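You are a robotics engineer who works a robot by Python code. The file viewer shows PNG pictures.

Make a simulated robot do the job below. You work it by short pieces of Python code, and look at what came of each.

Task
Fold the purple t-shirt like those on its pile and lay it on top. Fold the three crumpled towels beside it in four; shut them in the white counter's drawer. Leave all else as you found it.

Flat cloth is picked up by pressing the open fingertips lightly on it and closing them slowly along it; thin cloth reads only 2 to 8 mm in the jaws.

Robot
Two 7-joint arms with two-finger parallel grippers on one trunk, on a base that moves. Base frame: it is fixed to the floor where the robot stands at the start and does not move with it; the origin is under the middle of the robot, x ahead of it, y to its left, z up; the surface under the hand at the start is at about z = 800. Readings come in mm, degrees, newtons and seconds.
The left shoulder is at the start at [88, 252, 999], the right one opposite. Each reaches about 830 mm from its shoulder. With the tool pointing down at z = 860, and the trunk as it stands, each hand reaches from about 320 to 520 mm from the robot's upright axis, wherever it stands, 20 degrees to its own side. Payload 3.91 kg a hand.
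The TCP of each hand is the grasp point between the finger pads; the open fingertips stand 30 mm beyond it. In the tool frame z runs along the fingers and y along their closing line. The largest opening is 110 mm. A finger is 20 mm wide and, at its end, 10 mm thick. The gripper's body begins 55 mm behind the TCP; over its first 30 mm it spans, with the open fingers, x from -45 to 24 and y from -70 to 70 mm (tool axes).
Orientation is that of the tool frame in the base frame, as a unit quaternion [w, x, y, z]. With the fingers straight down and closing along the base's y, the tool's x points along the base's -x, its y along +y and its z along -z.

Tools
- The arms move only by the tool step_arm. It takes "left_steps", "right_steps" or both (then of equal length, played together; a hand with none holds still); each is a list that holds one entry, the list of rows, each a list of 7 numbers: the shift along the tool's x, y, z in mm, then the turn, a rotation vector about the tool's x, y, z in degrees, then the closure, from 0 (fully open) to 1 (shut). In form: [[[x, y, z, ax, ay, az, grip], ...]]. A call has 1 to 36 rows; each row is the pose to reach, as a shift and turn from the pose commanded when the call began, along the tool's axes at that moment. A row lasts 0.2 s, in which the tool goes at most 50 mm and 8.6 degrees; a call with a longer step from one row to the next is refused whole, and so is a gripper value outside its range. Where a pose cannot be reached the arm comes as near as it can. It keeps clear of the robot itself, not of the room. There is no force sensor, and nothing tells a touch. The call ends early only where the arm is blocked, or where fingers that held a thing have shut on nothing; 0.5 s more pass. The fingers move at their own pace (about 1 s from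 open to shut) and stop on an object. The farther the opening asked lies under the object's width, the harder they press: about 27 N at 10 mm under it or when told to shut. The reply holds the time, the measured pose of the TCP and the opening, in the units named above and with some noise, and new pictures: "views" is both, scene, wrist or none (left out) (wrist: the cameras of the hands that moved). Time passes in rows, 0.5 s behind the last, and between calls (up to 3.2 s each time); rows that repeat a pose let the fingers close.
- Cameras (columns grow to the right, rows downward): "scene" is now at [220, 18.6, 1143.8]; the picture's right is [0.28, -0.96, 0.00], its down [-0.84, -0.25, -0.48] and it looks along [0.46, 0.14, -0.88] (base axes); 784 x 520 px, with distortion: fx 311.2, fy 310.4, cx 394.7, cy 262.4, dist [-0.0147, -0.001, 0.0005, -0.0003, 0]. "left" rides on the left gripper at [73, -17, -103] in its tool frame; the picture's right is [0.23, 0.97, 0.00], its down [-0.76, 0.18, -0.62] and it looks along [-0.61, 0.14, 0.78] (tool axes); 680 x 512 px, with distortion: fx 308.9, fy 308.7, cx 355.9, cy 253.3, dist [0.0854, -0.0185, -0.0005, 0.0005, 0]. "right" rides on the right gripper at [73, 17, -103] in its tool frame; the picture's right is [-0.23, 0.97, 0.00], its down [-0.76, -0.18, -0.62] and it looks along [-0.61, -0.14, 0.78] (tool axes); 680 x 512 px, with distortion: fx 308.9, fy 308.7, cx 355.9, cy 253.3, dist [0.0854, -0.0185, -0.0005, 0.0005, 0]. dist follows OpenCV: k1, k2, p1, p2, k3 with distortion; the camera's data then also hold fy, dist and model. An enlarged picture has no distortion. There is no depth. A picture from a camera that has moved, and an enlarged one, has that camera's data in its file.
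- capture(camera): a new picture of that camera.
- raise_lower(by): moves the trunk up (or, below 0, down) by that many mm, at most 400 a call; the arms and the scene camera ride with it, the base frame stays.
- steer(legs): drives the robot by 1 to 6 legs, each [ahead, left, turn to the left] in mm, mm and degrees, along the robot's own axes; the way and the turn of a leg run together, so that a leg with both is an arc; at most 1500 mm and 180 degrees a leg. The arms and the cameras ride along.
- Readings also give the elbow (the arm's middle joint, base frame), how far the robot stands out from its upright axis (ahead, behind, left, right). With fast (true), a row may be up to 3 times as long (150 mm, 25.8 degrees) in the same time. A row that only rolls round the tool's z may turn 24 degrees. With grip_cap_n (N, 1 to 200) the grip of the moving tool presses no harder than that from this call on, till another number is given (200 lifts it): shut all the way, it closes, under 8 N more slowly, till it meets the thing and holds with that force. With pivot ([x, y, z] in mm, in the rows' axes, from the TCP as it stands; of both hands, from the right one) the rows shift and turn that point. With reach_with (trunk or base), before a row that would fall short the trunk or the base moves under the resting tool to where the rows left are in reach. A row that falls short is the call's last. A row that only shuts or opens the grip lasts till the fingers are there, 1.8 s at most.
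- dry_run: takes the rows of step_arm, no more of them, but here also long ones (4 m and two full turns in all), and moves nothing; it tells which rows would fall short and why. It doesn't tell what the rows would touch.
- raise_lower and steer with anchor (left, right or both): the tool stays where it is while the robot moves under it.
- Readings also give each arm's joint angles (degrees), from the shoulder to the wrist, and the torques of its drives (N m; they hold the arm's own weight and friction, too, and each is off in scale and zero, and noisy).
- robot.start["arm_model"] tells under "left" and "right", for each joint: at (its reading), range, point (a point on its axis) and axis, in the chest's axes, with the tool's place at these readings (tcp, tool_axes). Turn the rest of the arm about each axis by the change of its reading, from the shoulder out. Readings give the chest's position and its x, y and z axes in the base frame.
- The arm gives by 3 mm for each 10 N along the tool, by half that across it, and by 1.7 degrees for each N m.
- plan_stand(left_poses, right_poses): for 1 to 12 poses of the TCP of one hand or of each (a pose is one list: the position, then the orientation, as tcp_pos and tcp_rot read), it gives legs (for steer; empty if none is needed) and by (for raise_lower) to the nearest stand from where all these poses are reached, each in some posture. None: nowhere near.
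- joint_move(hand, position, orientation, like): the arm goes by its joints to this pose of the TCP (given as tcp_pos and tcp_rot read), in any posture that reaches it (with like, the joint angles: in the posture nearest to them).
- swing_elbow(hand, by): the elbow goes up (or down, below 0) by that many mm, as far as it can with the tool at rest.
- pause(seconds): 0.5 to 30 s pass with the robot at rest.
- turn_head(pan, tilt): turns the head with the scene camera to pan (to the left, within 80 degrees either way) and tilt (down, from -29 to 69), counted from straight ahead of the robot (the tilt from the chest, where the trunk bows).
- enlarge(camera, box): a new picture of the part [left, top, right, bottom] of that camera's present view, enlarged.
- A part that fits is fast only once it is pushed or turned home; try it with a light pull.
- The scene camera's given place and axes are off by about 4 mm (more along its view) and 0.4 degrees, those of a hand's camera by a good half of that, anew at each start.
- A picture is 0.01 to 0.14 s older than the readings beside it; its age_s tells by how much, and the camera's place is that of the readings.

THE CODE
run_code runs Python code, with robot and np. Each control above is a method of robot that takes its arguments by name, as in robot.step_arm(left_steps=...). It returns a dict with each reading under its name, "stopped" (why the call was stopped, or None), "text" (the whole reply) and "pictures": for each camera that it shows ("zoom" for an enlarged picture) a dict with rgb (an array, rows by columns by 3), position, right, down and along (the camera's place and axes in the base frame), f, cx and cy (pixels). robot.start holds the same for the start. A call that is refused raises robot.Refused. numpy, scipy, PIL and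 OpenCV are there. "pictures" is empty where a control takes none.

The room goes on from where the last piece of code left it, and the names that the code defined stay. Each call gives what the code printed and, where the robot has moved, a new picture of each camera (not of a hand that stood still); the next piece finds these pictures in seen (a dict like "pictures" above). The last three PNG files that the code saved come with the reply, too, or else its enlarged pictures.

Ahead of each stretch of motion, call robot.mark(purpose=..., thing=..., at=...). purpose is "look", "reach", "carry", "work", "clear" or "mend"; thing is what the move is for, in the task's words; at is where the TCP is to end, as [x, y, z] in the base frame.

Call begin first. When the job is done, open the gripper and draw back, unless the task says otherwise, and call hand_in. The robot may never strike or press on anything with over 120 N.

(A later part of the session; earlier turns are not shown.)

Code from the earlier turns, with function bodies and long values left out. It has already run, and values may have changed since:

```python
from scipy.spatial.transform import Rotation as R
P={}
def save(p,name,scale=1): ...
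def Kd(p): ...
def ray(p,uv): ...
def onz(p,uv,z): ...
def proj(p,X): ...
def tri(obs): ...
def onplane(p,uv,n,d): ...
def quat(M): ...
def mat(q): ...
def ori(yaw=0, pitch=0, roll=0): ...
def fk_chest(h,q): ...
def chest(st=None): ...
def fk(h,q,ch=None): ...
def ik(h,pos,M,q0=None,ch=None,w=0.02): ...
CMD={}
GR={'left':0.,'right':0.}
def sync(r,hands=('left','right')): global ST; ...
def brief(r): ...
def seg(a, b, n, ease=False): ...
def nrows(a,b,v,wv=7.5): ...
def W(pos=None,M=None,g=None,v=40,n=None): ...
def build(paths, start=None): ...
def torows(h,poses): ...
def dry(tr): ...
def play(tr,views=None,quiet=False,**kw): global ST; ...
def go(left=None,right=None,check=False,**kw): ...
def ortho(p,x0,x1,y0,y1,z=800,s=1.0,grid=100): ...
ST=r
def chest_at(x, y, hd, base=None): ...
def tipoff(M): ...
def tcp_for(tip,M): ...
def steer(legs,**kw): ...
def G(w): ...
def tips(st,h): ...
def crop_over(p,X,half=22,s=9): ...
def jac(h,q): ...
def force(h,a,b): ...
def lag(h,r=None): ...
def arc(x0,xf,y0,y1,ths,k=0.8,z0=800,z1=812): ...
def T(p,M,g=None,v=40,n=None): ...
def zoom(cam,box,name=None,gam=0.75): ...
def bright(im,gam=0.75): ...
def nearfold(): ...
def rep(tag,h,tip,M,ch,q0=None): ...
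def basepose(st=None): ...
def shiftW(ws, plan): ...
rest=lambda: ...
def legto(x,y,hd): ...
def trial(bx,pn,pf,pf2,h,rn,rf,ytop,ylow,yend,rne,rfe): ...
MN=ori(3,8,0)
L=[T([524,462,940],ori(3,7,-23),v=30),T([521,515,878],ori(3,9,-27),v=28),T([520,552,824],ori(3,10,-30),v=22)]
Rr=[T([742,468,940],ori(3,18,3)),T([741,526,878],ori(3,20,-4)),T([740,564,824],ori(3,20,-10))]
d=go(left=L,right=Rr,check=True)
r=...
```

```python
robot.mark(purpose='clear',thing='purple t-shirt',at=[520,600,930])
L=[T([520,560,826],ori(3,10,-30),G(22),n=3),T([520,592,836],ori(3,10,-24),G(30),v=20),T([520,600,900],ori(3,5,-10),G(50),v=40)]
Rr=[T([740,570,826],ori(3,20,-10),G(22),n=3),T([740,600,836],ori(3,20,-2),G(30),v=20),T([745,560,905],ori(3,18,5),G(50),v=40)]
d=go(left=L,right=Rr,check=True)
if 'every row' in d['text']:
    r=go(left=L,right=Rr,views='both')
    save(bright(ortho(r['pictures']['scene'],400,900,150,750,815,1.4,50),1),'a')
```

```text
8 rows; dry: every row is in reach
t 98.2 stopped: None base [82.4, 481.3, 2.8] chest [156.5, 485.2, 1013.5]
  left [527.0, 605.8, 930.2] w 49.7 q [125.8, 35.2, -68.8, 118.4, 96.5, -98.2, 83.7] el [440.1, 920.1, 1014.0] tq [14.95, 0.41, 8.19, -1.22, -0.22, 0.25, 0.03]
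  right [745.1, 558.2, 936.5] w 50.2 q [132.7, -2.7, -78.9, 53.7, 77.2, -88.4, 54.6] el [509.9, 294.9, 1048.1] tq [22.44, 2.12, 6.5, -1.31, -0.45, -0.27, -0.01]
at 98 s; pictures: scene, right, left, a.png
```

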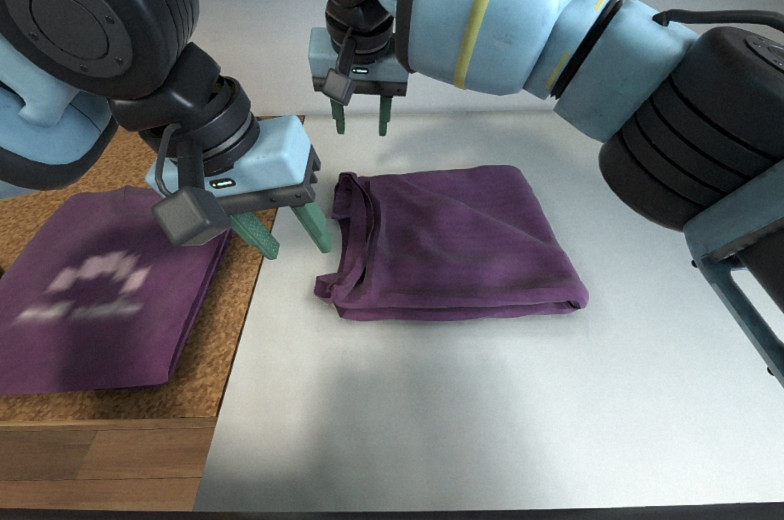

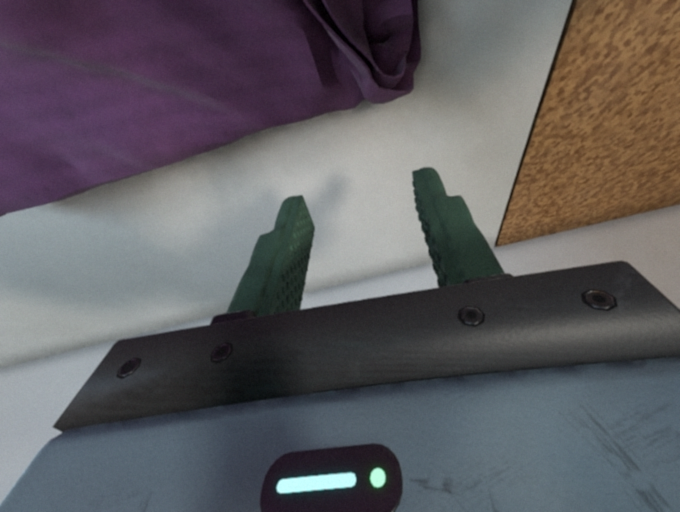

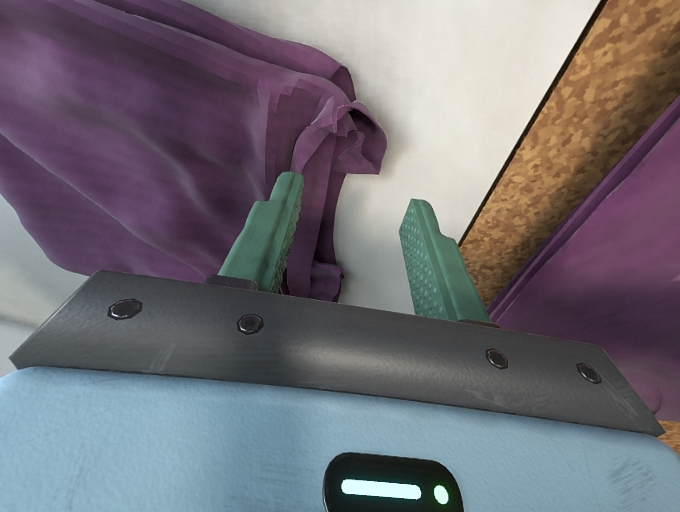

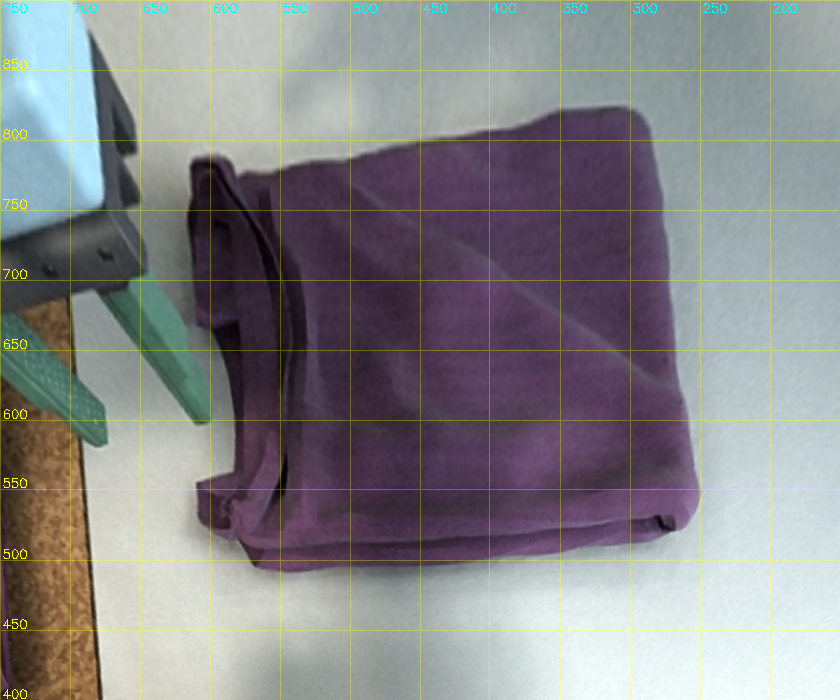

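```python
P['s16']=seen['scene']
save(bright(ortho(P['s15'],330,830,680,1130,826,1.6,50),1),'a')
print(onz(P['s15'],[(240,186),(213,181),(124,187),(77,193),(168,380),(0,388)],826))
print(tri([(P['s15'],(240,186)),(P['z6'],(697,242))]),tri([(P['s15'],(213,181)),(P['z6'],(667,207))]),tri([(P['s15'],(124,187)),(P['z6'],(539,131))]),tri([(P['s15'],(168,380)),(P['z6'],(279,408))]))
def pair(c,psi,half,tilt,flipL,flipR=False,pl=0,pr=0,g=None,v=45):
    # c: mid point of tips; psi: direction from right tip to left tip; tilt>0: fingers lean to the right of that direction
    u=np.array([np.cos(np.radians(psi)),np.sin(np.radians(psi)),0]);F=np.diag([-1,-1,1.])
    Rt=R.from_rotvec(-u*np.radians(tilt)).as_matrix()
    ML=Rt@ori(psi,pl);MR=Rt@ori(psi,pr)
    if flipL: ML=ML@F
    if flipR: MR=MR@F
    c=np.array(c,float)
    return W(c+half*u-24*ML[:,2],ML,g,v),W(c-half*u-24*MR[:,2],MR,g,v)
b1=(110,270,3);b2=(-80,260,3);b3=(-80,850,5)
for fl in (False,True):
    seq=[(b1,pair([665,275,810],7,107,-8,fl,pl=15,pr=10)),(b1,pair([640,420,1020],12,107,0,fl,pl=15,pr=10)),
     (b2,pair([480,420,1100],40,107,25,fl,pl=10,pr=10)),(b2,pair([520,350,1190],70,107,50,fl)),(b2,pair([540,310,1215],93,107,65,fl)),
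     (b3,pair([740,905,1190],95,107,70,fl)),(b3,pair([570,895,1010],95,107,60,fl)),(b3,pair([410,880,845],95,107,50,fl))]
    qL=np.array(ST['left_joint angles']);qR=np.array(ST['right_joint angles'])
    if fl: qL[6]-=180
    print('flip',fl)
    for b,(wl,wr) in seq:
        ch=chest_at(*b)
        qL,eL,aL=ik('left',wl['pos'],wl['M'],qL,ch);qR,eR,aR=ik('right',wr['pos'],wr['M'],qR,ch)
        print(qL.round(),round(eL),round(aL),qR.round(),round(eR),round(aR))
```

```text
[[ 726.   771.5  826. ]
 [ 737.5  822.9  826. ]
 [ 716.2  969.4  826. ]
 [ 698.2 1041.4  826. ]
 [ 407.3  735.1  826. ]
 [ 388.7  911.1  826. ]]
(array([704.4, 755.9, 845.4]), [1.5, 1.5]) (array([739.9, 823.4, 826.8]), [2.2, 2.2]) (array([742.4, 995.4, 810.2]), [4.7, 4.7]) (array([401.6, 726. , 839. ]), [2.2, 2.2])
flip False
[127.  -4. -90.  54.  74. -91.  61.] 0 0 [120.  26. -81. 120.  79. -90.  90.] 0 0
[ 143.   20.  -78.   70.   86. -105.   58.] 0 0 [ 145.   -6.  -70.   83.   97. -109.   84.] 0 0
[145.  31. -68.  70.  90. -99.  81.] 0 0 [ 163.   -8.  -82.   70.   99. -113.   37.] 0 0
[147.  33. -62.  83.  79. -87. 119.] 0 0 [ 168.    6.  -86.   78.   78. -109.   -4.] 0 0
[151.  27. -68.  97.  56. -95. 151.] 0 0 [164.  25. -85.  94.  65. -85. -21.] 0 0
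[146.   6. -75.  46.  47. -63. 134.] 0 0 [152.  12. -90.  50.  59. -57. -42.] 0 0
[134.  29. -79. 109.  43. -89. 166.] 0 0 [146.  33. -94. 110.  49. -79.  -8.] 0 0
[  98.   28.  -69.  139.   24. -113.  170.] 3 1 [ 134.   35. -102.  141.   40.  -95.   17.] 0 0
flip True
[ 127.   -4.  -90.   54.   74.  -91. -119.] 0 0 [120.  26. -81. 120.  79. -90.  90.] 0 0
[ 143.   20.  -78.   70.   86. -105. -122.] 0 0 [ 145.   -6.  -70.   83.   97. -109.   84.] 0 0
[145.  31. -68.  70.  90. -99. -99.] 0 0 [ 163.   -8.  -82.   70.   99. -113.   37.] 0 0
[147.  33. -62.  83.  79. -87. -61.] 0 0 [ 168.    6.  -86.   78.   78. -109.   -4.] 0 0
[151.  27. -68.  97.  56. -95. -29.] 0 0 [164.  25. -85.  94.  65. -85. -21.] 0 0
[146.   6. -75.  46.  47. -63. -46.] 0 0 [152.  12. -90.  50.  59. -57. -42.] 0 0
[134.  29. -79. 109.  43. -89. -14.] 0 0 [146.  33. -94. 110.  49. -79.  -8.] 0 0
[ 119.   31.  -88.  138.   36. -105.    9.] 0 0 [ 134.   35. -102.  141.   40.  -95.   17.] 0 0
at 98 s; pictures: a.png
```

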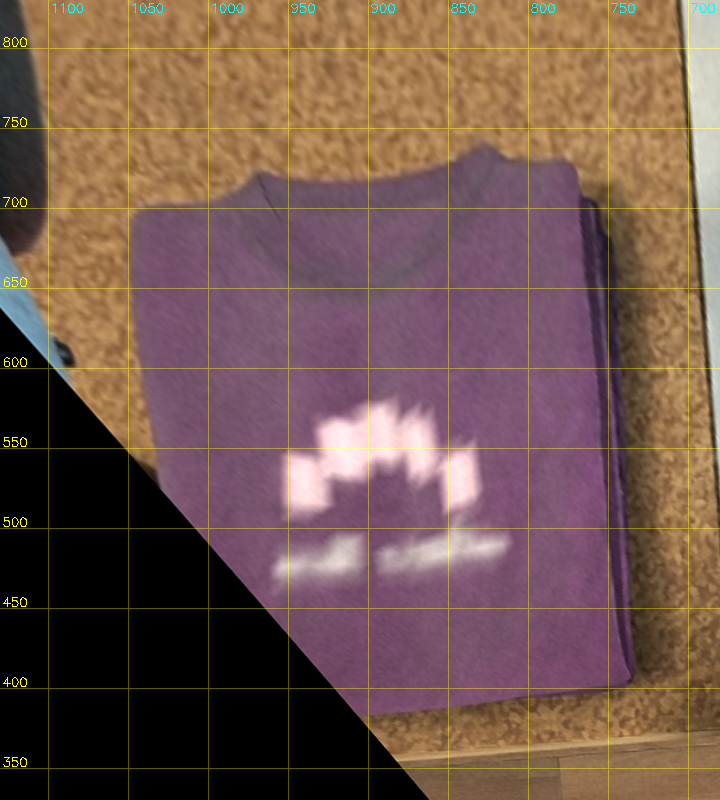

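```python
F180=np.diag([-1,-1,1.])
def trL(paths,fast=False):
    global nrows
    old=nrows
    if fast: nrows=lambda a,b,v:old(a,b,v,22)
    try: return build(paths)
    finally: nrows=old
b1=(115,272,3)
gl,gr=pair([660,272,890],7,105,-8,True,pl=15,pr=8,g=G(60),v=60)
L=[T([660,680,920],ori(-85,0,0),v=60)]+shiftW([gl],b1);Rr=[T([640,380,905],ori(5,12),v=60)]+shiftW([gr],b1)
seq=[(b1,pair([660,272,806],7,105,-8,True,pl=15,pr=8)),(b1,pair([650,400,1000],10,105,0,True,pl=15,pr=8)),
     (b2,pair([480,400,1090],40,105,25,True,pl=10,pr=10)),(b2,pair([520,340,1180],70,105,50,True)),(b2,pair([540,300,1215],93,105,65,True)),
     (b3,pair([735,905,1190],95,105,70,True)),(b3,pair([570,895,1010],95,105,60,True)),(b3,pair([410,880,850],95,105,50,True))]
L2=[shiftW([w[0]],b)[0] for b,w in seq];R2=[shiftW([w[1]],b)[0] for b,w in seq]
def dryW(L,Rr,sub=3):
    # every leg cut in sub rows
    tr={}
    for h,ws in(('left',L),('right',Rr)):
        if not ws: continue
        cur=(CMD[h][0],CMD[h][1],GR[h]);o=[]
        for w in ws:
            nx=(np.array(w['pos'],float) if w['pos'] is not None else cur[0],w['M'] if w['M'] is not None else cur[1],cur[2] if w['g'] is None else w['g']);o+=seg(cur,nx,sub);cur=nx
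        tr[h]=o
    return dry(tr)
d=dryW(L+L2,Rr+R2)
```

```text
30 rows; dry: left hand would fall short: row 21 (row 21: the arm would meet the other arm; short by 13.0 mm and 7.0 degrees; another posture of the arm reaches the last pose; with reach_with the robot looks for a place from which the rows are in reach)
right hand would fall short: row 14, 15, 16, 17, 18, 19, 20, 21 (row 14: the arm would meet the robot's body; short by 16.0 mm and 6.0 degrees; another posture of the arm reaches the last pose; with reach_with the robot looks for a place from which the rows are in reach)
at 98 s; pictures: scene
```

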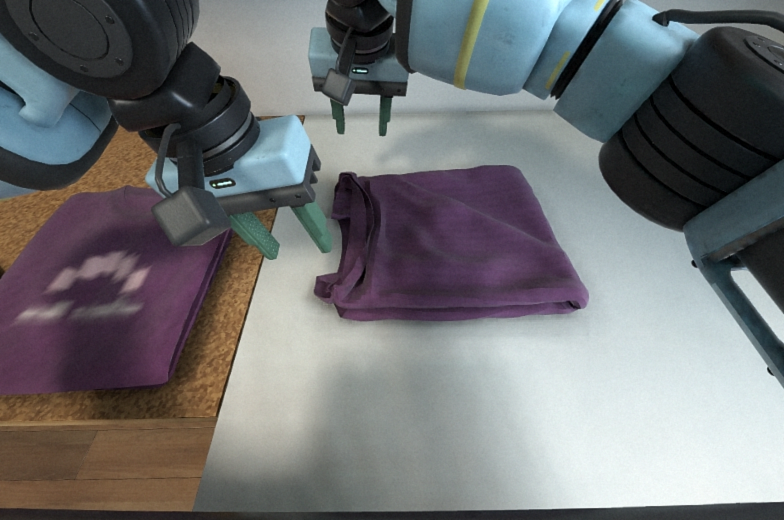

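```python
b2=(-110,262,3)
def tryseq(mid):
    seq=[(b1,pair([660,272,806],7,105,-8,True,pl=15,pr=8)),(b1,pair([660,385,1000],10,105,-5,True,pl=15,pr=5))]+[(b2,m) for m in mid]+[(b3,pair([735,905,1190],95,105,70,True)),(b3,pair([570,895,1010],95,105,60,True)),(b3,pair([410,880,850],95,105,50,True))]
    L2=[shiftW([w[0]],b)[0] for b,w in seq];R2=[shiftW([w[1]],b)[0] for b,w in seq]
    return dryW(L+L2,Rr+R2)
tryseq([pair([480,340,1090],30,105,15,True,pl=20,pr=12),pair([540,300,1170],62,105,45,True,pl=15,pr=10),pair([570,295,1210],93,105,65,True)])
tryseq([pair([500,330,1080],35,105,15,True,pl=20,pr=15),pair([560,280,1160],65,105,45,True,pl=15,pr=15),pair([590,295,1210],93,105,65,True)])
```

```text
30 rows; dry: right hand would fall short: row 16, 17, 18, 19, 20, 21 (row 16: the arm would meet the robot's body; short by 41.0 mm and 12.0 degrees; another posture of the arm reaches the last pose; with reach_with the robot looks for a place from which the rows are in reach)
30 rows; dry: every row is in reach
at 98 s; pictures: scene
```

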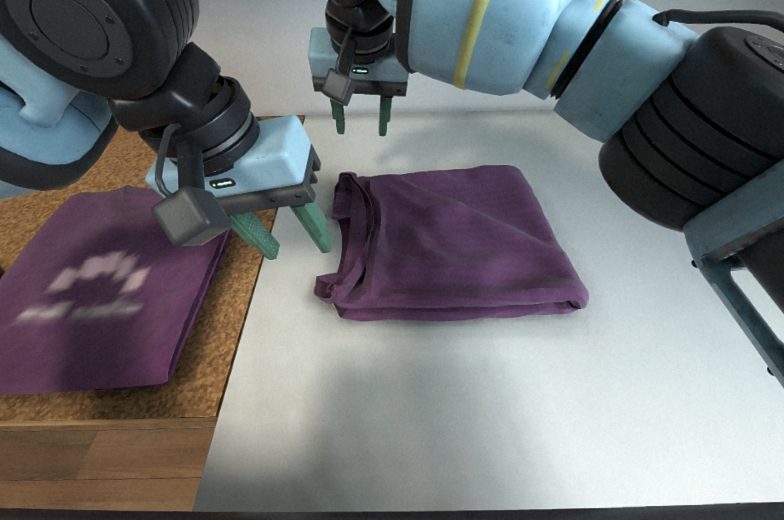

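```python
robot.mark(purpose='reach',thing='folded t-shirt, fold edge',at=[660,272,830])
tr=trL({'left':L,'right':Rr},fast=True);print(len(tr['left']))
d=dry(tr)
if 'every row' in d['text']:
    r=play(tr,fast=True)
    if not r['stopped']:
        r=steer([legto(*b1)])
        P['l17']=robot.capture(camera='left')['pictures']['left'];P['r17']=robot.capture(camera='right')['pictures']['right']
        save(bright(np.hstack([ortho(P['l17'],480,860,180,440,815,2.4,20),ortho(P['r17'],480,860,180,440,815,2.4,20)]),0.8),'a')
```

```text
10
10 rows; dry: every row is in reach
t 100.9 stopped: None base [82.4, 481.4, 2.8] chest [156.5, 485.1, 1014.0]
  left [725.9, 487.3, 912.7] w 58.3 q [135.3, -5.1, -88.8, 53.7, 80.5, -96.1, -119.4] el [487.2, 694.0, 1059.1] tq [19.64, 2.25, 6.95, -0.71, -0.42, 0.1, 0.0]
  right [519.8, 463.3, 913.1] w 60.2 q [127.0, 24.7, -73.7, 117.8, 91.0, -96.3, 89.5] el [503.9, 135.9, 1018.9] tq [17.24, 1.77, 8.28, -2.38, -0.27, -0.44, -0.07]
t 103.5 stopped: None base [121.0, 274.1, 3.1] chest [188.6, 278.5, 1013.9]
  left [758.0, 283.8, 913.1] w 58.3 q [135.3, -5.0, -88.8, 53.8, 80.5, -96.1, -119.3] el [517.9, 488.9, 1059.0] tq [20.1, 1.81, 6.87, -0.93, -0.41, 0.15, -0.02]
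  right [552.1, 258.3, 913.1] w 60.2 q [127.0, 24.7, -73.6, 117.8, 91.0, -96.3, 89.5] el [537.2, -69.0, 1019.1] tq [18.08, 1.21, 7.98, -2.26, -0.33, -0.44, 0.01]
at 103 s; pictures: scene, right, left, a.png
```

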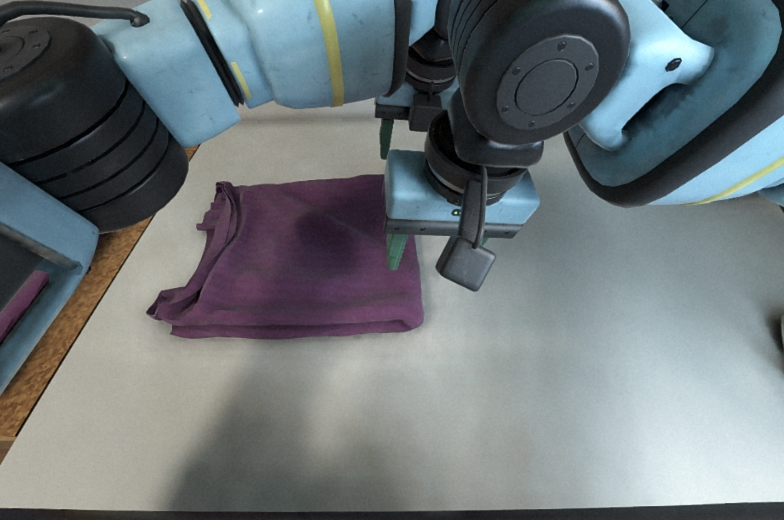

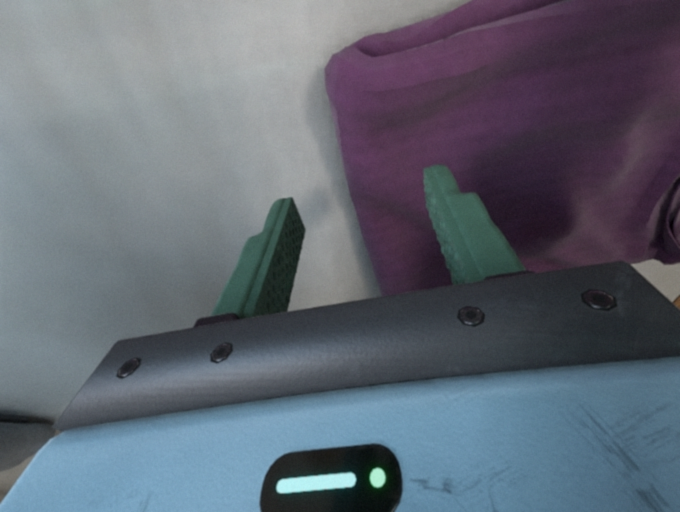

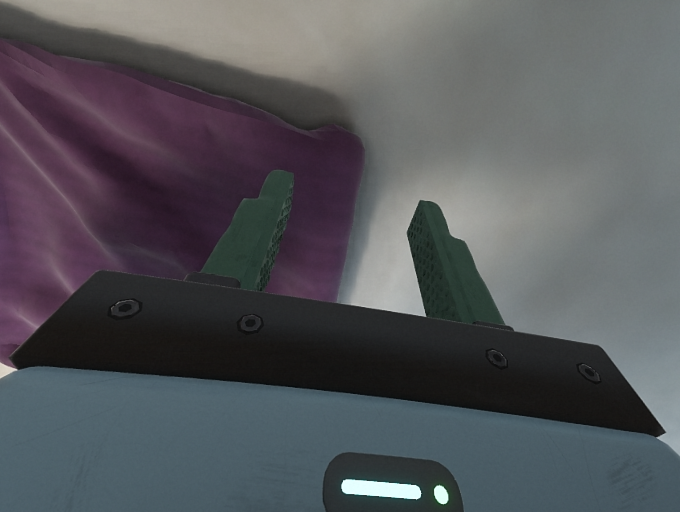

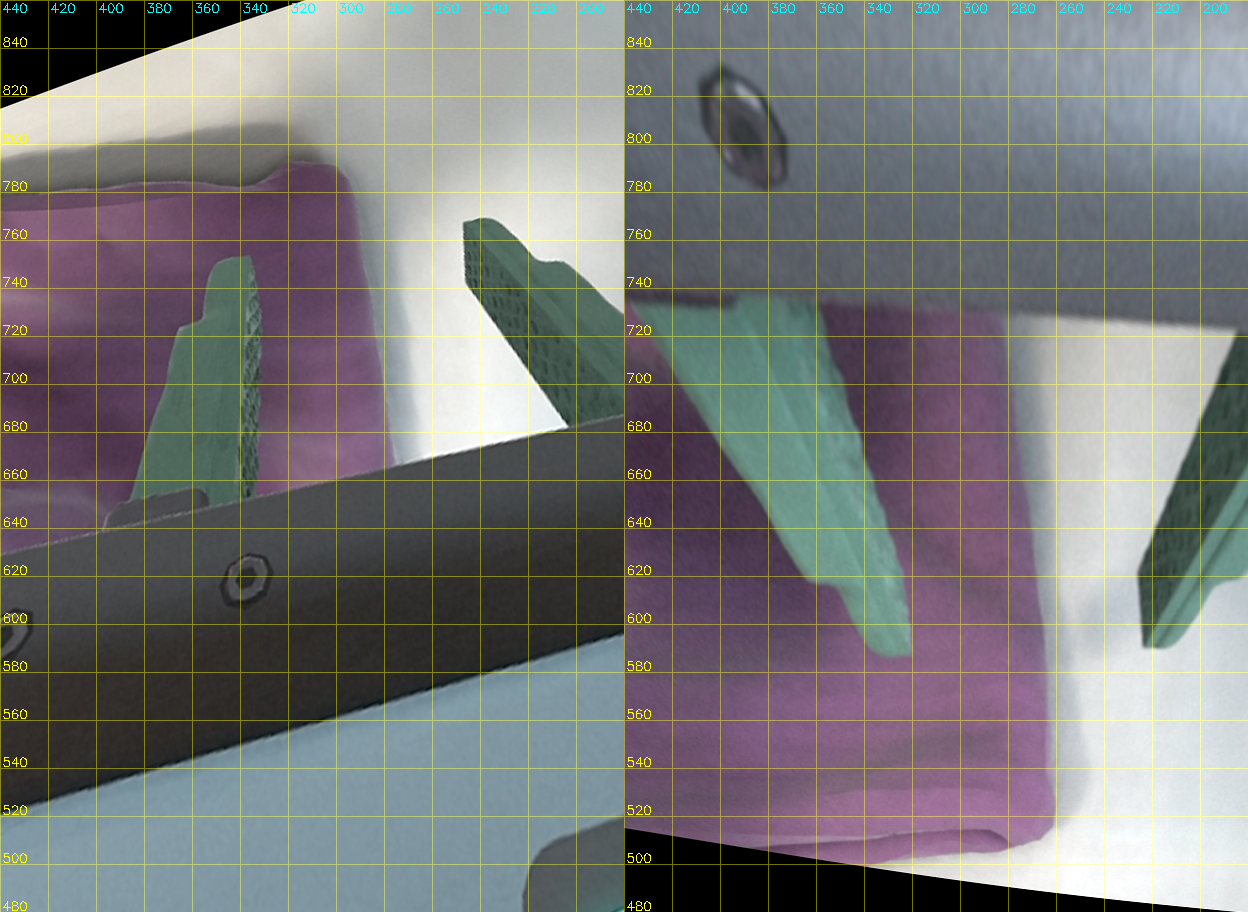

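```python
def pairW(*a,**k):
    l,r=pair(*a,**k);return l,r
def unz(seq): return [s[0] for s in seq],[s[1] for s in seq]
L,Rr=unz([pair([650,293,850],7.5,105,-8,True,pl=12,pr=8,g=G(58),v=30),pair([650,293,811],7.5,105,-8,True,pl=12,pr=8,v=15)])
d=go(left=L,right=Rr,check=True)
if 'every row' in d['text']:
    r=go(left=L,right=Rr,views='wrist');print(lag('left'),lag('right'))
    for h in('left','right'): print(tips(r,h)[:,:,2].min(1).round(1))
```

```text
5 rows; dry: every row is in reach
t 104.8 stopped: None base [121.1, 273.7, 3.1] chest [188.5, 277.8, 1013.9]
  left [749.6, 301.5, 834.5] w 58.3 q [127.6, -0.5, -90.4, 60.5, 77.6, -92.8, -115.8] el [525.1, 515.1, 1014.1] tq [19.03, 0.2, 6.66, -0.58, -0.23, -0.05, -0.01]
  right [542.7, 274.6, 834.8] w 57.4 q [119.3, 23.1, -80.2, 120.0, 80.2, -91.3, 91.6] el [539.0, -58.8, 972.1] tq [17.07, 1.8, 7.94, -0.77, -0.29, -0.44, -0.06]
(array([ 0. , -1.3,  0.3]), array([ 0.1, -0.1,  0.1])) (array([-0.3, -1. ,  0.3]), array([ 0.2, -0.1, -0. ]))
[807.5 797.9]
[798.5 808.1]
at 105 s; pictures: scene, right, left
```

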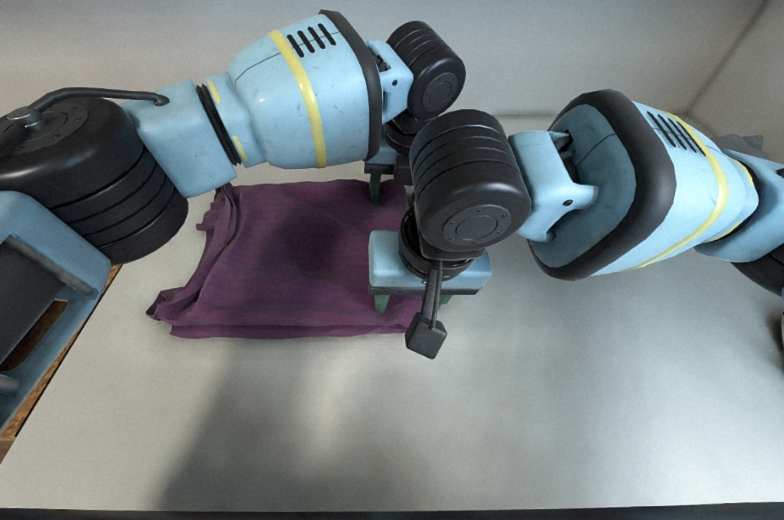

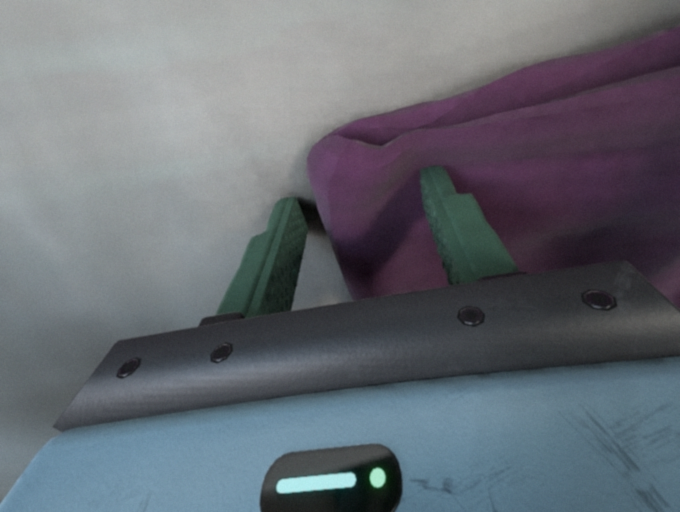

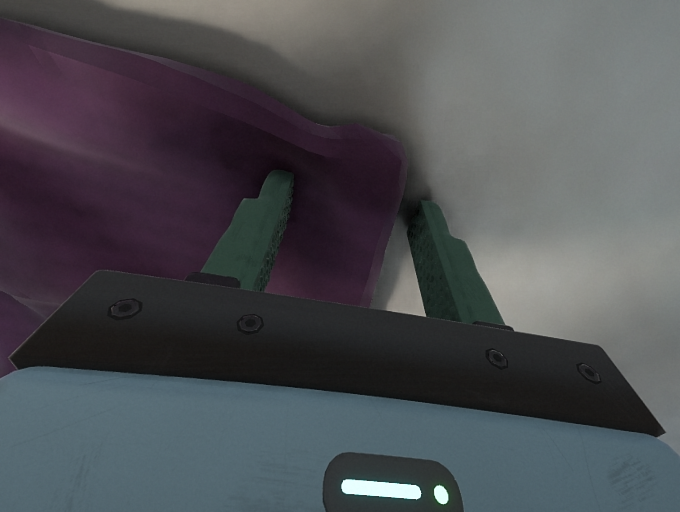

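```python
robot.mark(purpose='carry',thing='folded t-shirt to its pile',at=[400,870,860])
L,Rr=unz([pair([648,308,806],7.5,105,-5,True,pl=12,pr=8,g=1.0)])
L[0]['n']=7;Rr[0]['n']=7
r=go(left=L+[W(n=2)],right=Rr+[W(n=2)])
L,Rr=unz([pair([648,325,850],7.5,105,-4,True,pl=12,pr=8,v=25),pair([648,365,930],9,105,-3,True,pl=13,pr=7,v=35),pair([648,395,1010],10,105,-3,True,pl=15,pr=5,v=35)])
d=go(left=L,right=Rr,check=True)
if 'every row' in d['text'] and r['left_width']>3 and r['right_width']>3:
    r=go(left=L,right=Rr,views='both')
```

```text
t 106.9 stopped: None base [121.1, 273.7, 3.1] chest [187.4, 277.2, 1013.6]
  left [746.6, 316.2, 835.8] w 8.5 q [127.9, 4.3, -90.3, 66.0, 79.2, -90.4, -114.5] el [526.0, 543.0, 1015.0] tq [13.45, 1.68, 3.81, -1.54, -0.33, -0.24, -0.04]
  right [540.6, 289.7, 835.4] w 8.2 q [121.2, 18.7, -82.0, 117.1, 80.7, -93.2, 93.2] el [545.9, -34.0, 981.1] tq [13.4, -0.28, 4.11, -0.29, 0.23, -0.05, -0.04]
8 rows; dry: every row is in reach
t 108.9 stopped: None base [121.1, 273.7, 3.1] chest [188.7, 278.0, 1013.5]
  left [745.6, 410.7, 1033.7] w 7.4 q [144.2, 14.8, -81.4, 66.7, 86.9, -104.1, -122.2] el [498.9, 603.1, 1110.8] tq [20.06, 0.07, 7.57, -1.9, -0.52, 0.16, -0.08]
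  right [543.0, 374.7, 1033.7] w 7.4 q [145.9, 0.5, -73.7, 86.5, 105.5, -103.0, 83.6] el [526.0, 69.0, 1125.0] tq [18.24, 3.94, 8.13, -3.15, -0.22, -0.5, 0.0]
at 109 s; pictures: scene, right, left
```

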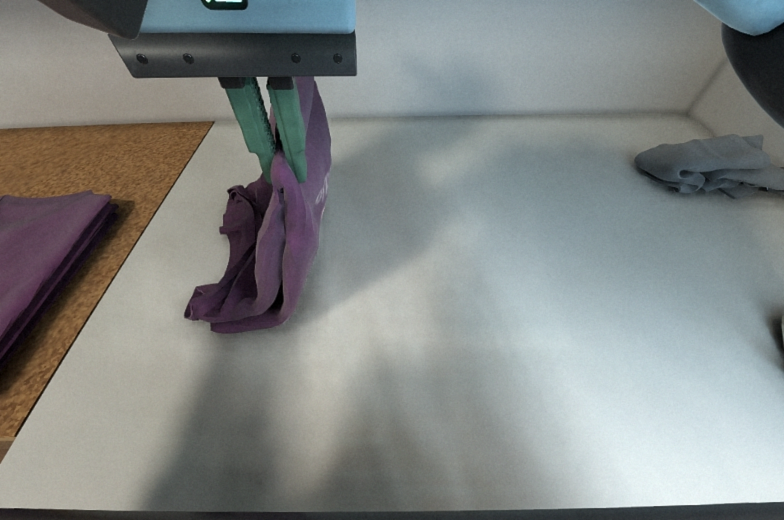

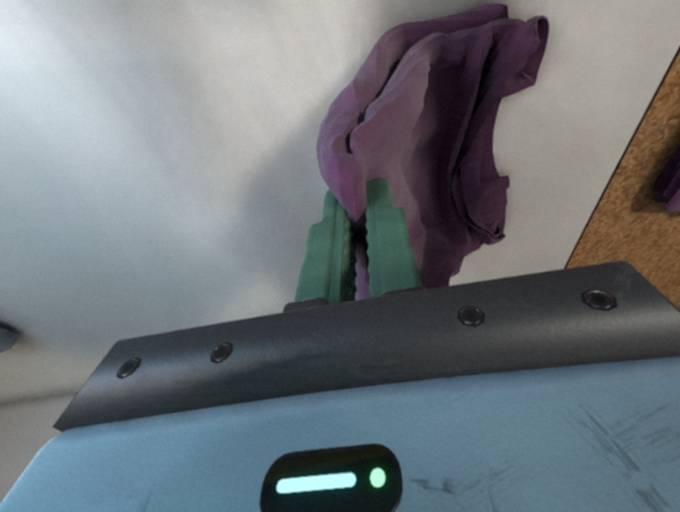

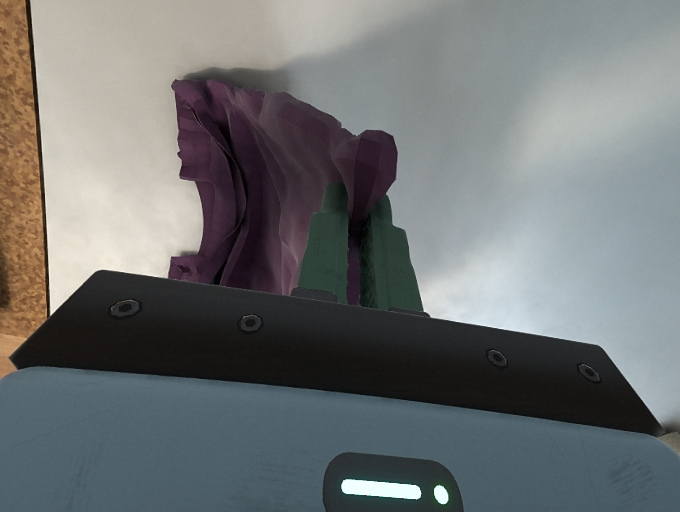

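```python
r=steer([[-160,0,0]])
b=basepose();print(b)
def relc(x,y,z):
    b=basepose();a=np.radians(b[2]);return [b[0]+x*np.cos(a)-y*np.sin(a),b[1]+x*np.sin(a)+y*np.cos(a),z]
L,Rr=unz([pair(relc(570,70,1075),20,105,5,True,pl=19,pr=10,v=30),pair(relc(615,35,1120),38,105,20,True,pl=20,pr=15,v=30),pair(relc(670,-15,1170),65,105,45,True,pl=15,pr=15,v=30),pair(relc(700,-5,1205),94,105,65,True,v=30)])
d=go(left=L,right=Rr,check=True)
if 'every row' in d['text']:
    r=go(left=L,right=Rr,views='both')
```

```text
t 113.1 stopped: None base [-41.6, 264.6, 2.9] chest [28.1, 269.6, 1013.5]
  left [584.6, 401.6, 1033.0] w 7.4 q [144.2, 14.8, -81.4, 66.8, 86.8, -104.1, -122.1] el [338.9, 594.1, 1110.8] tq [19.83, 1.13, 7.81, -1.51, -0.41, 0.17, 0.01]
  right [382.2, 366.3, 1033.3] w 7.4 q [145.8, 0.6, -73.7, 86.7, 105.4, -102.9, 83.7] el [364.8, 60.0, 1125.0] tq [18.12, 4.09, 8.41, -3.05, -0.14, -0.47, -0.05]
[-41.6 264.6   2.9]
16 rows; dry: every row is in reach
t 116.8 stopped: None base [-41.8, 264.5, 2.9] chest [28.0, 269.6, 1013.3]
  left [628.3, 397.9, 1215.4] w 7.2 q [153.4, 19.6, -78.3, 78.4, 55.6, -81.9, -31.7] el [310.0, 621.0, 1157.0] tq [18.16, 1.44, 7.48, -2.89, -1.28, 0.3, 0.01]
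  right [643.2, 189.9, 1215.0] w 7.3 q [154.2, 22.2, -80.0, 79.0, 58.3, -78.6, -33.6] el [340.2, -65.1, 1159.0] tq [19.76, 3.25, 7.34, -3.73, -1.4, -0.28, -0.07]
at 117 s; pictures: scene, right, left
```

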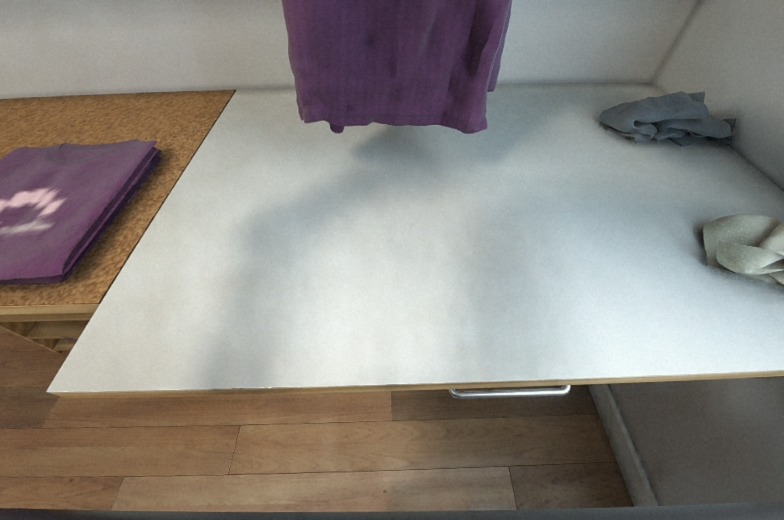

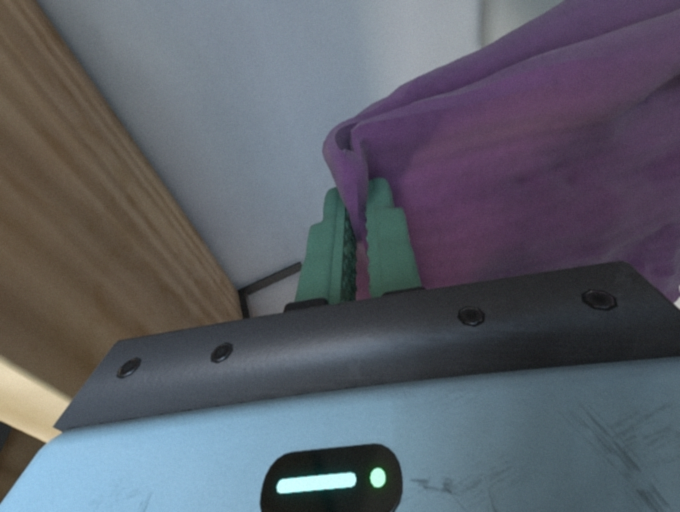

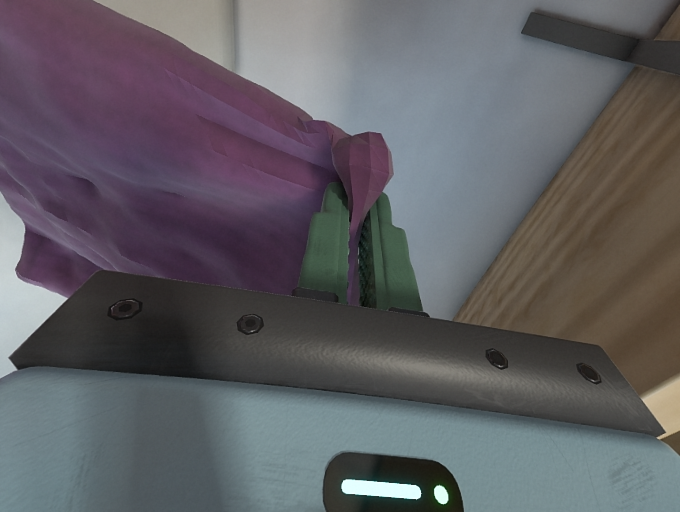

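```python
s=seen['scene'];n_=np.array([np.cos(np.radians(4)),np.sin(np.radians(4)),0])
for dd in (680,700): print(onplane(s,[(303,122),(400,125),(484,131),(338,132)],n_,dd))
pc=onz(P['s15'],[(240,186),(213,181),(124,187),(77,193),(168,380),(0,388)],834);print(pc)
print(onz(P['s5'],[(323,233)],825))
r=steer([legto(-80,822,5.5)]);P['s18']=r['pictures']['scene']
save(bright(ortho(P['s18'],300,830,660,1400,832,1.4,50),1),'a')
```

```text
[[650.6 444.4 911.3]
 [661.1 293.4 904.5]
 [670.6 157.7 893.4]
 [654.2 392.4 893.9]]
[[670.1 451.4 900.8]
 [681.1 294.  893.8]
 [691.  152.7 882.2]
 [673.9 397.3 882.8]]
[[ 716.2  764.8  834. ]
 [ 727.4  814.9  834. ]
 [ 706.6  957.9  834. ]
 [ 689.  1028.2  834. ]
 [ 405.2  729.2  834. ]
 [ 387.   901.   834. ]]
[[ 385.5 1010.4  825. ]]
t 124.5 stopped: None base [-83.4, 822.9, 5.7] chest [-10.4, 829.1, 1013.1]
  left [584.2, 982.6, 1215.0] w 7.2 q [153.4, 19.5, -78.4, 78.2, 55.7, -81.9, -31.9] el [256.0, 1192.0, 1157.9] tq [18.43, 1.81, 7.8, -2.77, -1.23, 0.29, 0.06]
  right [607.9, 775.0, 1214.9] w 7.3 q [154.2, 22.3, -80.0, 79.0, 58.3, -78.6, -33.5] el [314.9, 508.0, 1157.9] tq [20.17, 3.18, 7.44, -3.73, -1.23, -0.25, -0.1]
at 125 s; pictures: scene, right, left, a.png
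```

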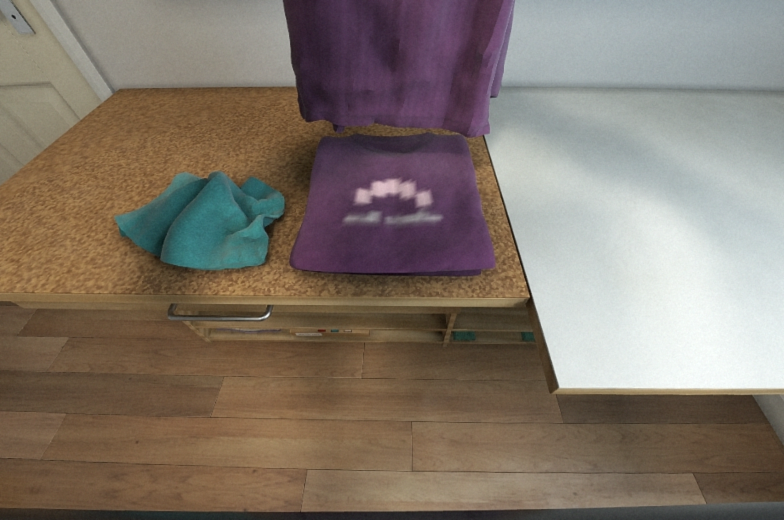

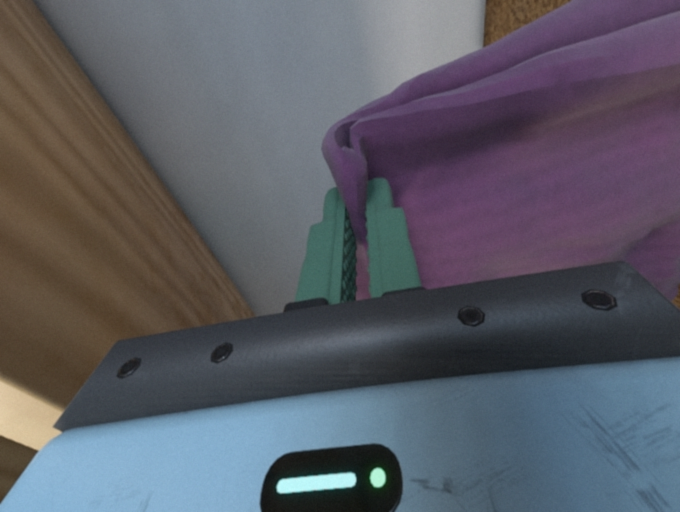

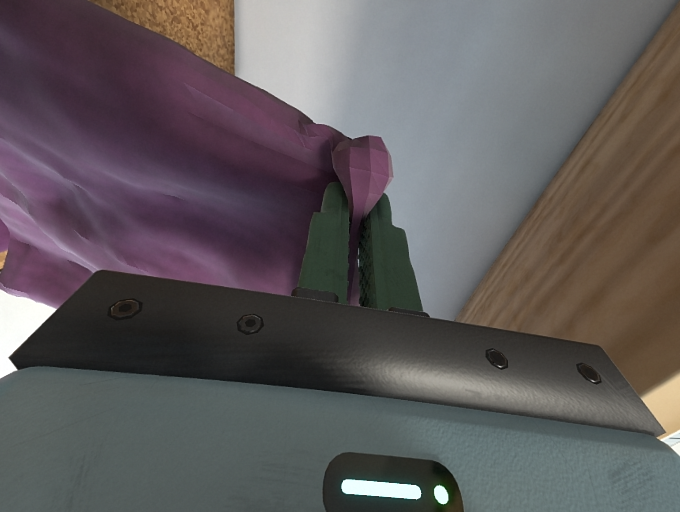

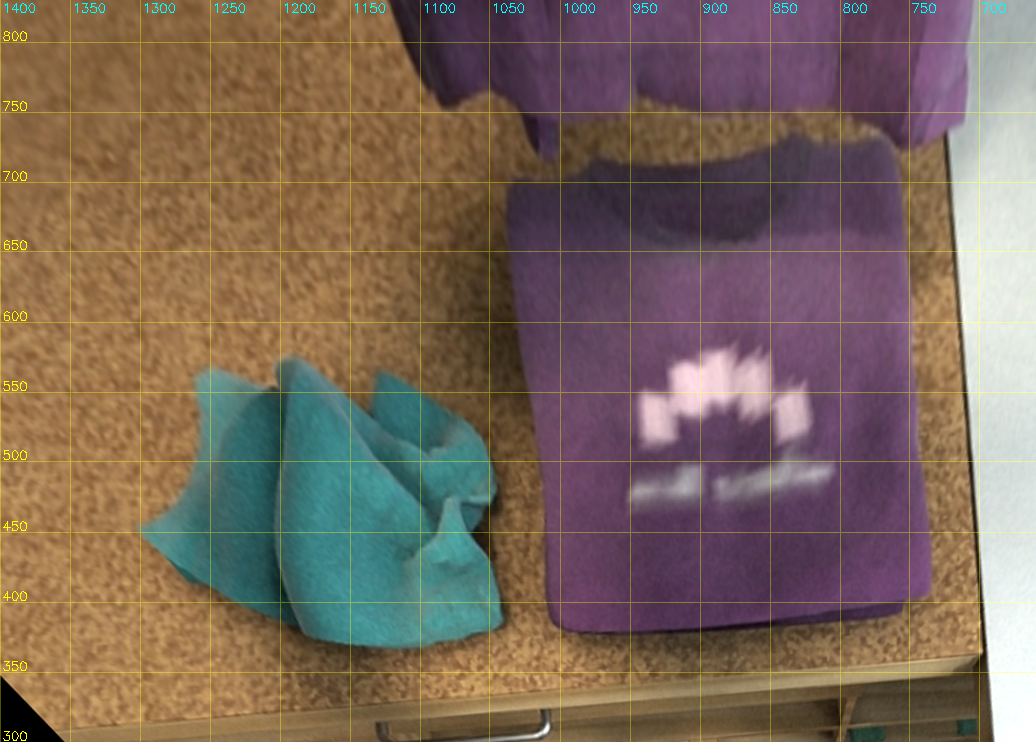

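```python
ax=np.array([np.cos(np.radians(5.4)),np.sin(np.radians(5.4))])
def onax(x,z,off=-3): return [x,872+off+(x-392)*np.tan(np.radians(5.4)),z]
pts=[(700,1195,68,35),(722,1152,70,22),(700,1122,70,18),(660,1090,68,22),(540,975,64,28),(470,905,62,24),(428,858,60,18)]
L,Rr=unz([pair(onax(x,z),95.4,105,t,True,v=v) for x,z,t,v in pts])
d=go(left=L,right=Rr,check=True)
if 'every row' in d['text']:
    r=go(left=L,right=Rr,views='both')
    save(bright(ortho(r['pictures']['scene'],300,830,660,1130,850,1.4,50),1),'a')
```

```text
27 rows; dry: every row is in reach
t 131.2 stopped: None base [-83.4, 823.0, 5.7] chest [-10.6, 829.7, 1014.0]
  left [397.7, 975.7, 869.7] w 7.1 q [124.3, 33.5, -97.3, 138.9, 24.8, -100.9, 11.9] el [259.1, 1268.0, 992.1] tq [14.02, 1.02, 7.79, 0.23, -0.72, -0.28, -0.01]
  right [417.3, 766.3, 869.9] w 7.3 q [126.4, 32.3, -99.2, 138.5, 26.0, -100.7, 13.9] el [339.0, 456.1, 1001.8] tq [16.68, 2.64, 7.34, -1.01, -0.76, -0.93, -0.14]
at 131 s; pictures: scene, right, left, a.png
```

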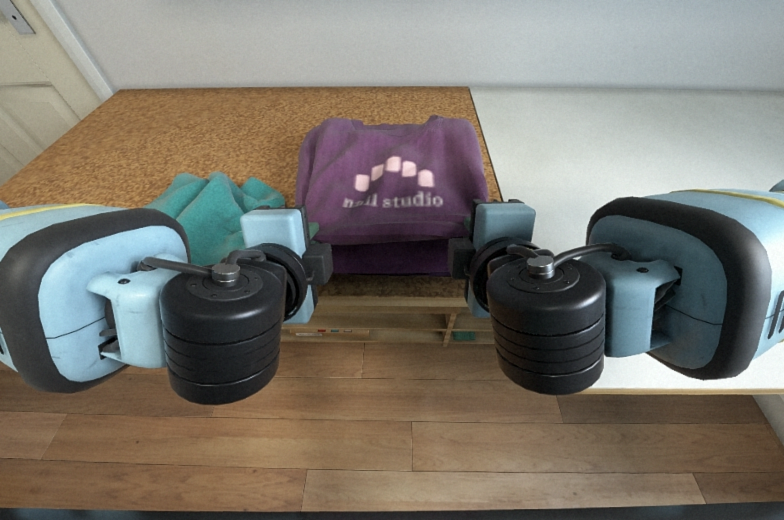

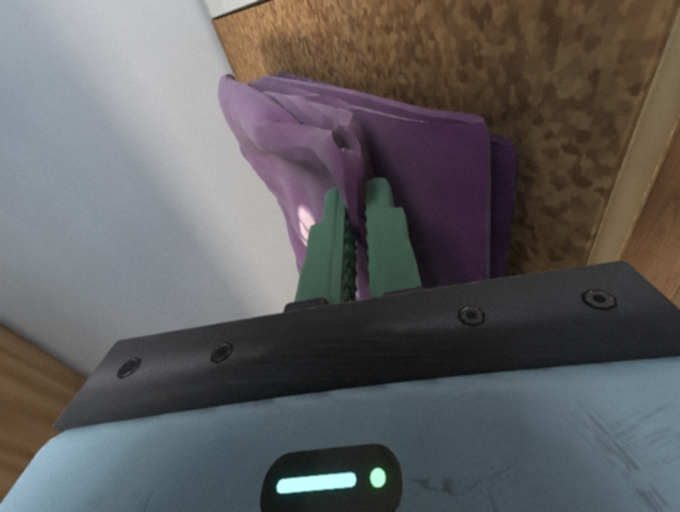

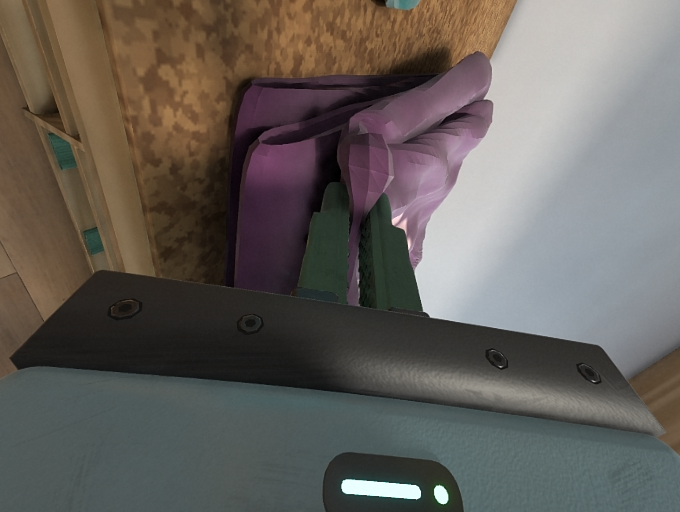

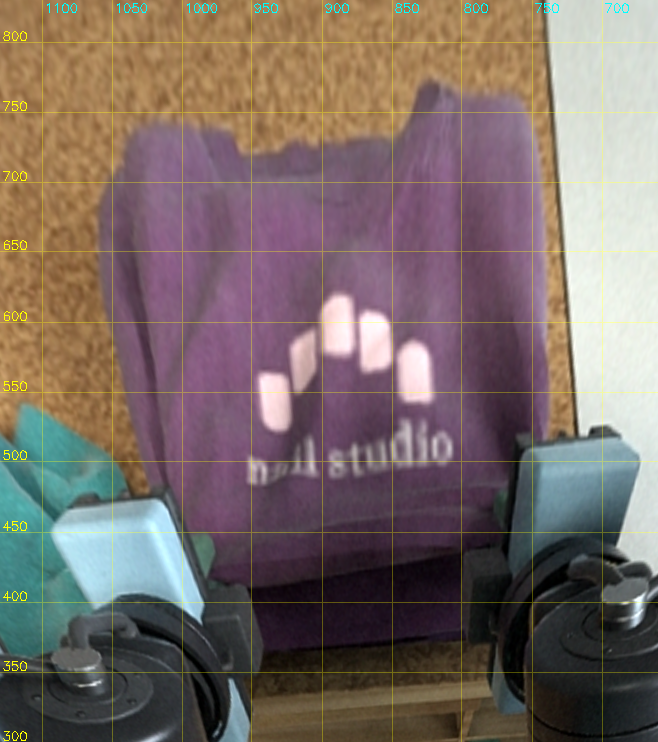

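```python
P['s19']=seen['scene'];P['l19']=seen['left'];P['r19']=seen['right']
zoom('scene',[280,95,510,250],'a');zoom('left',[300,20,540,200],'b');zoom('right',[190,50,410,215],'c')
print(tri([(P['s19'],(335,119)),(P['l19'],(490,101))]),tri([(P['s19'],(467,120)),(P['r19'],(222,76))]),tri([(P['s19'],(300,152)),(P['l19'],(484,53))]))
```

```text
(array([ 732.4, 1019.6,  854.5]), [3.9, 3.9]) (array([764.5, 758.2, 844.7]), [1.6, 1.6]) (array([ 621. , 1056.3,  847.5]), [0.3, 0.3])
at 135 s; pictures: a.png, b.png, c.png
```

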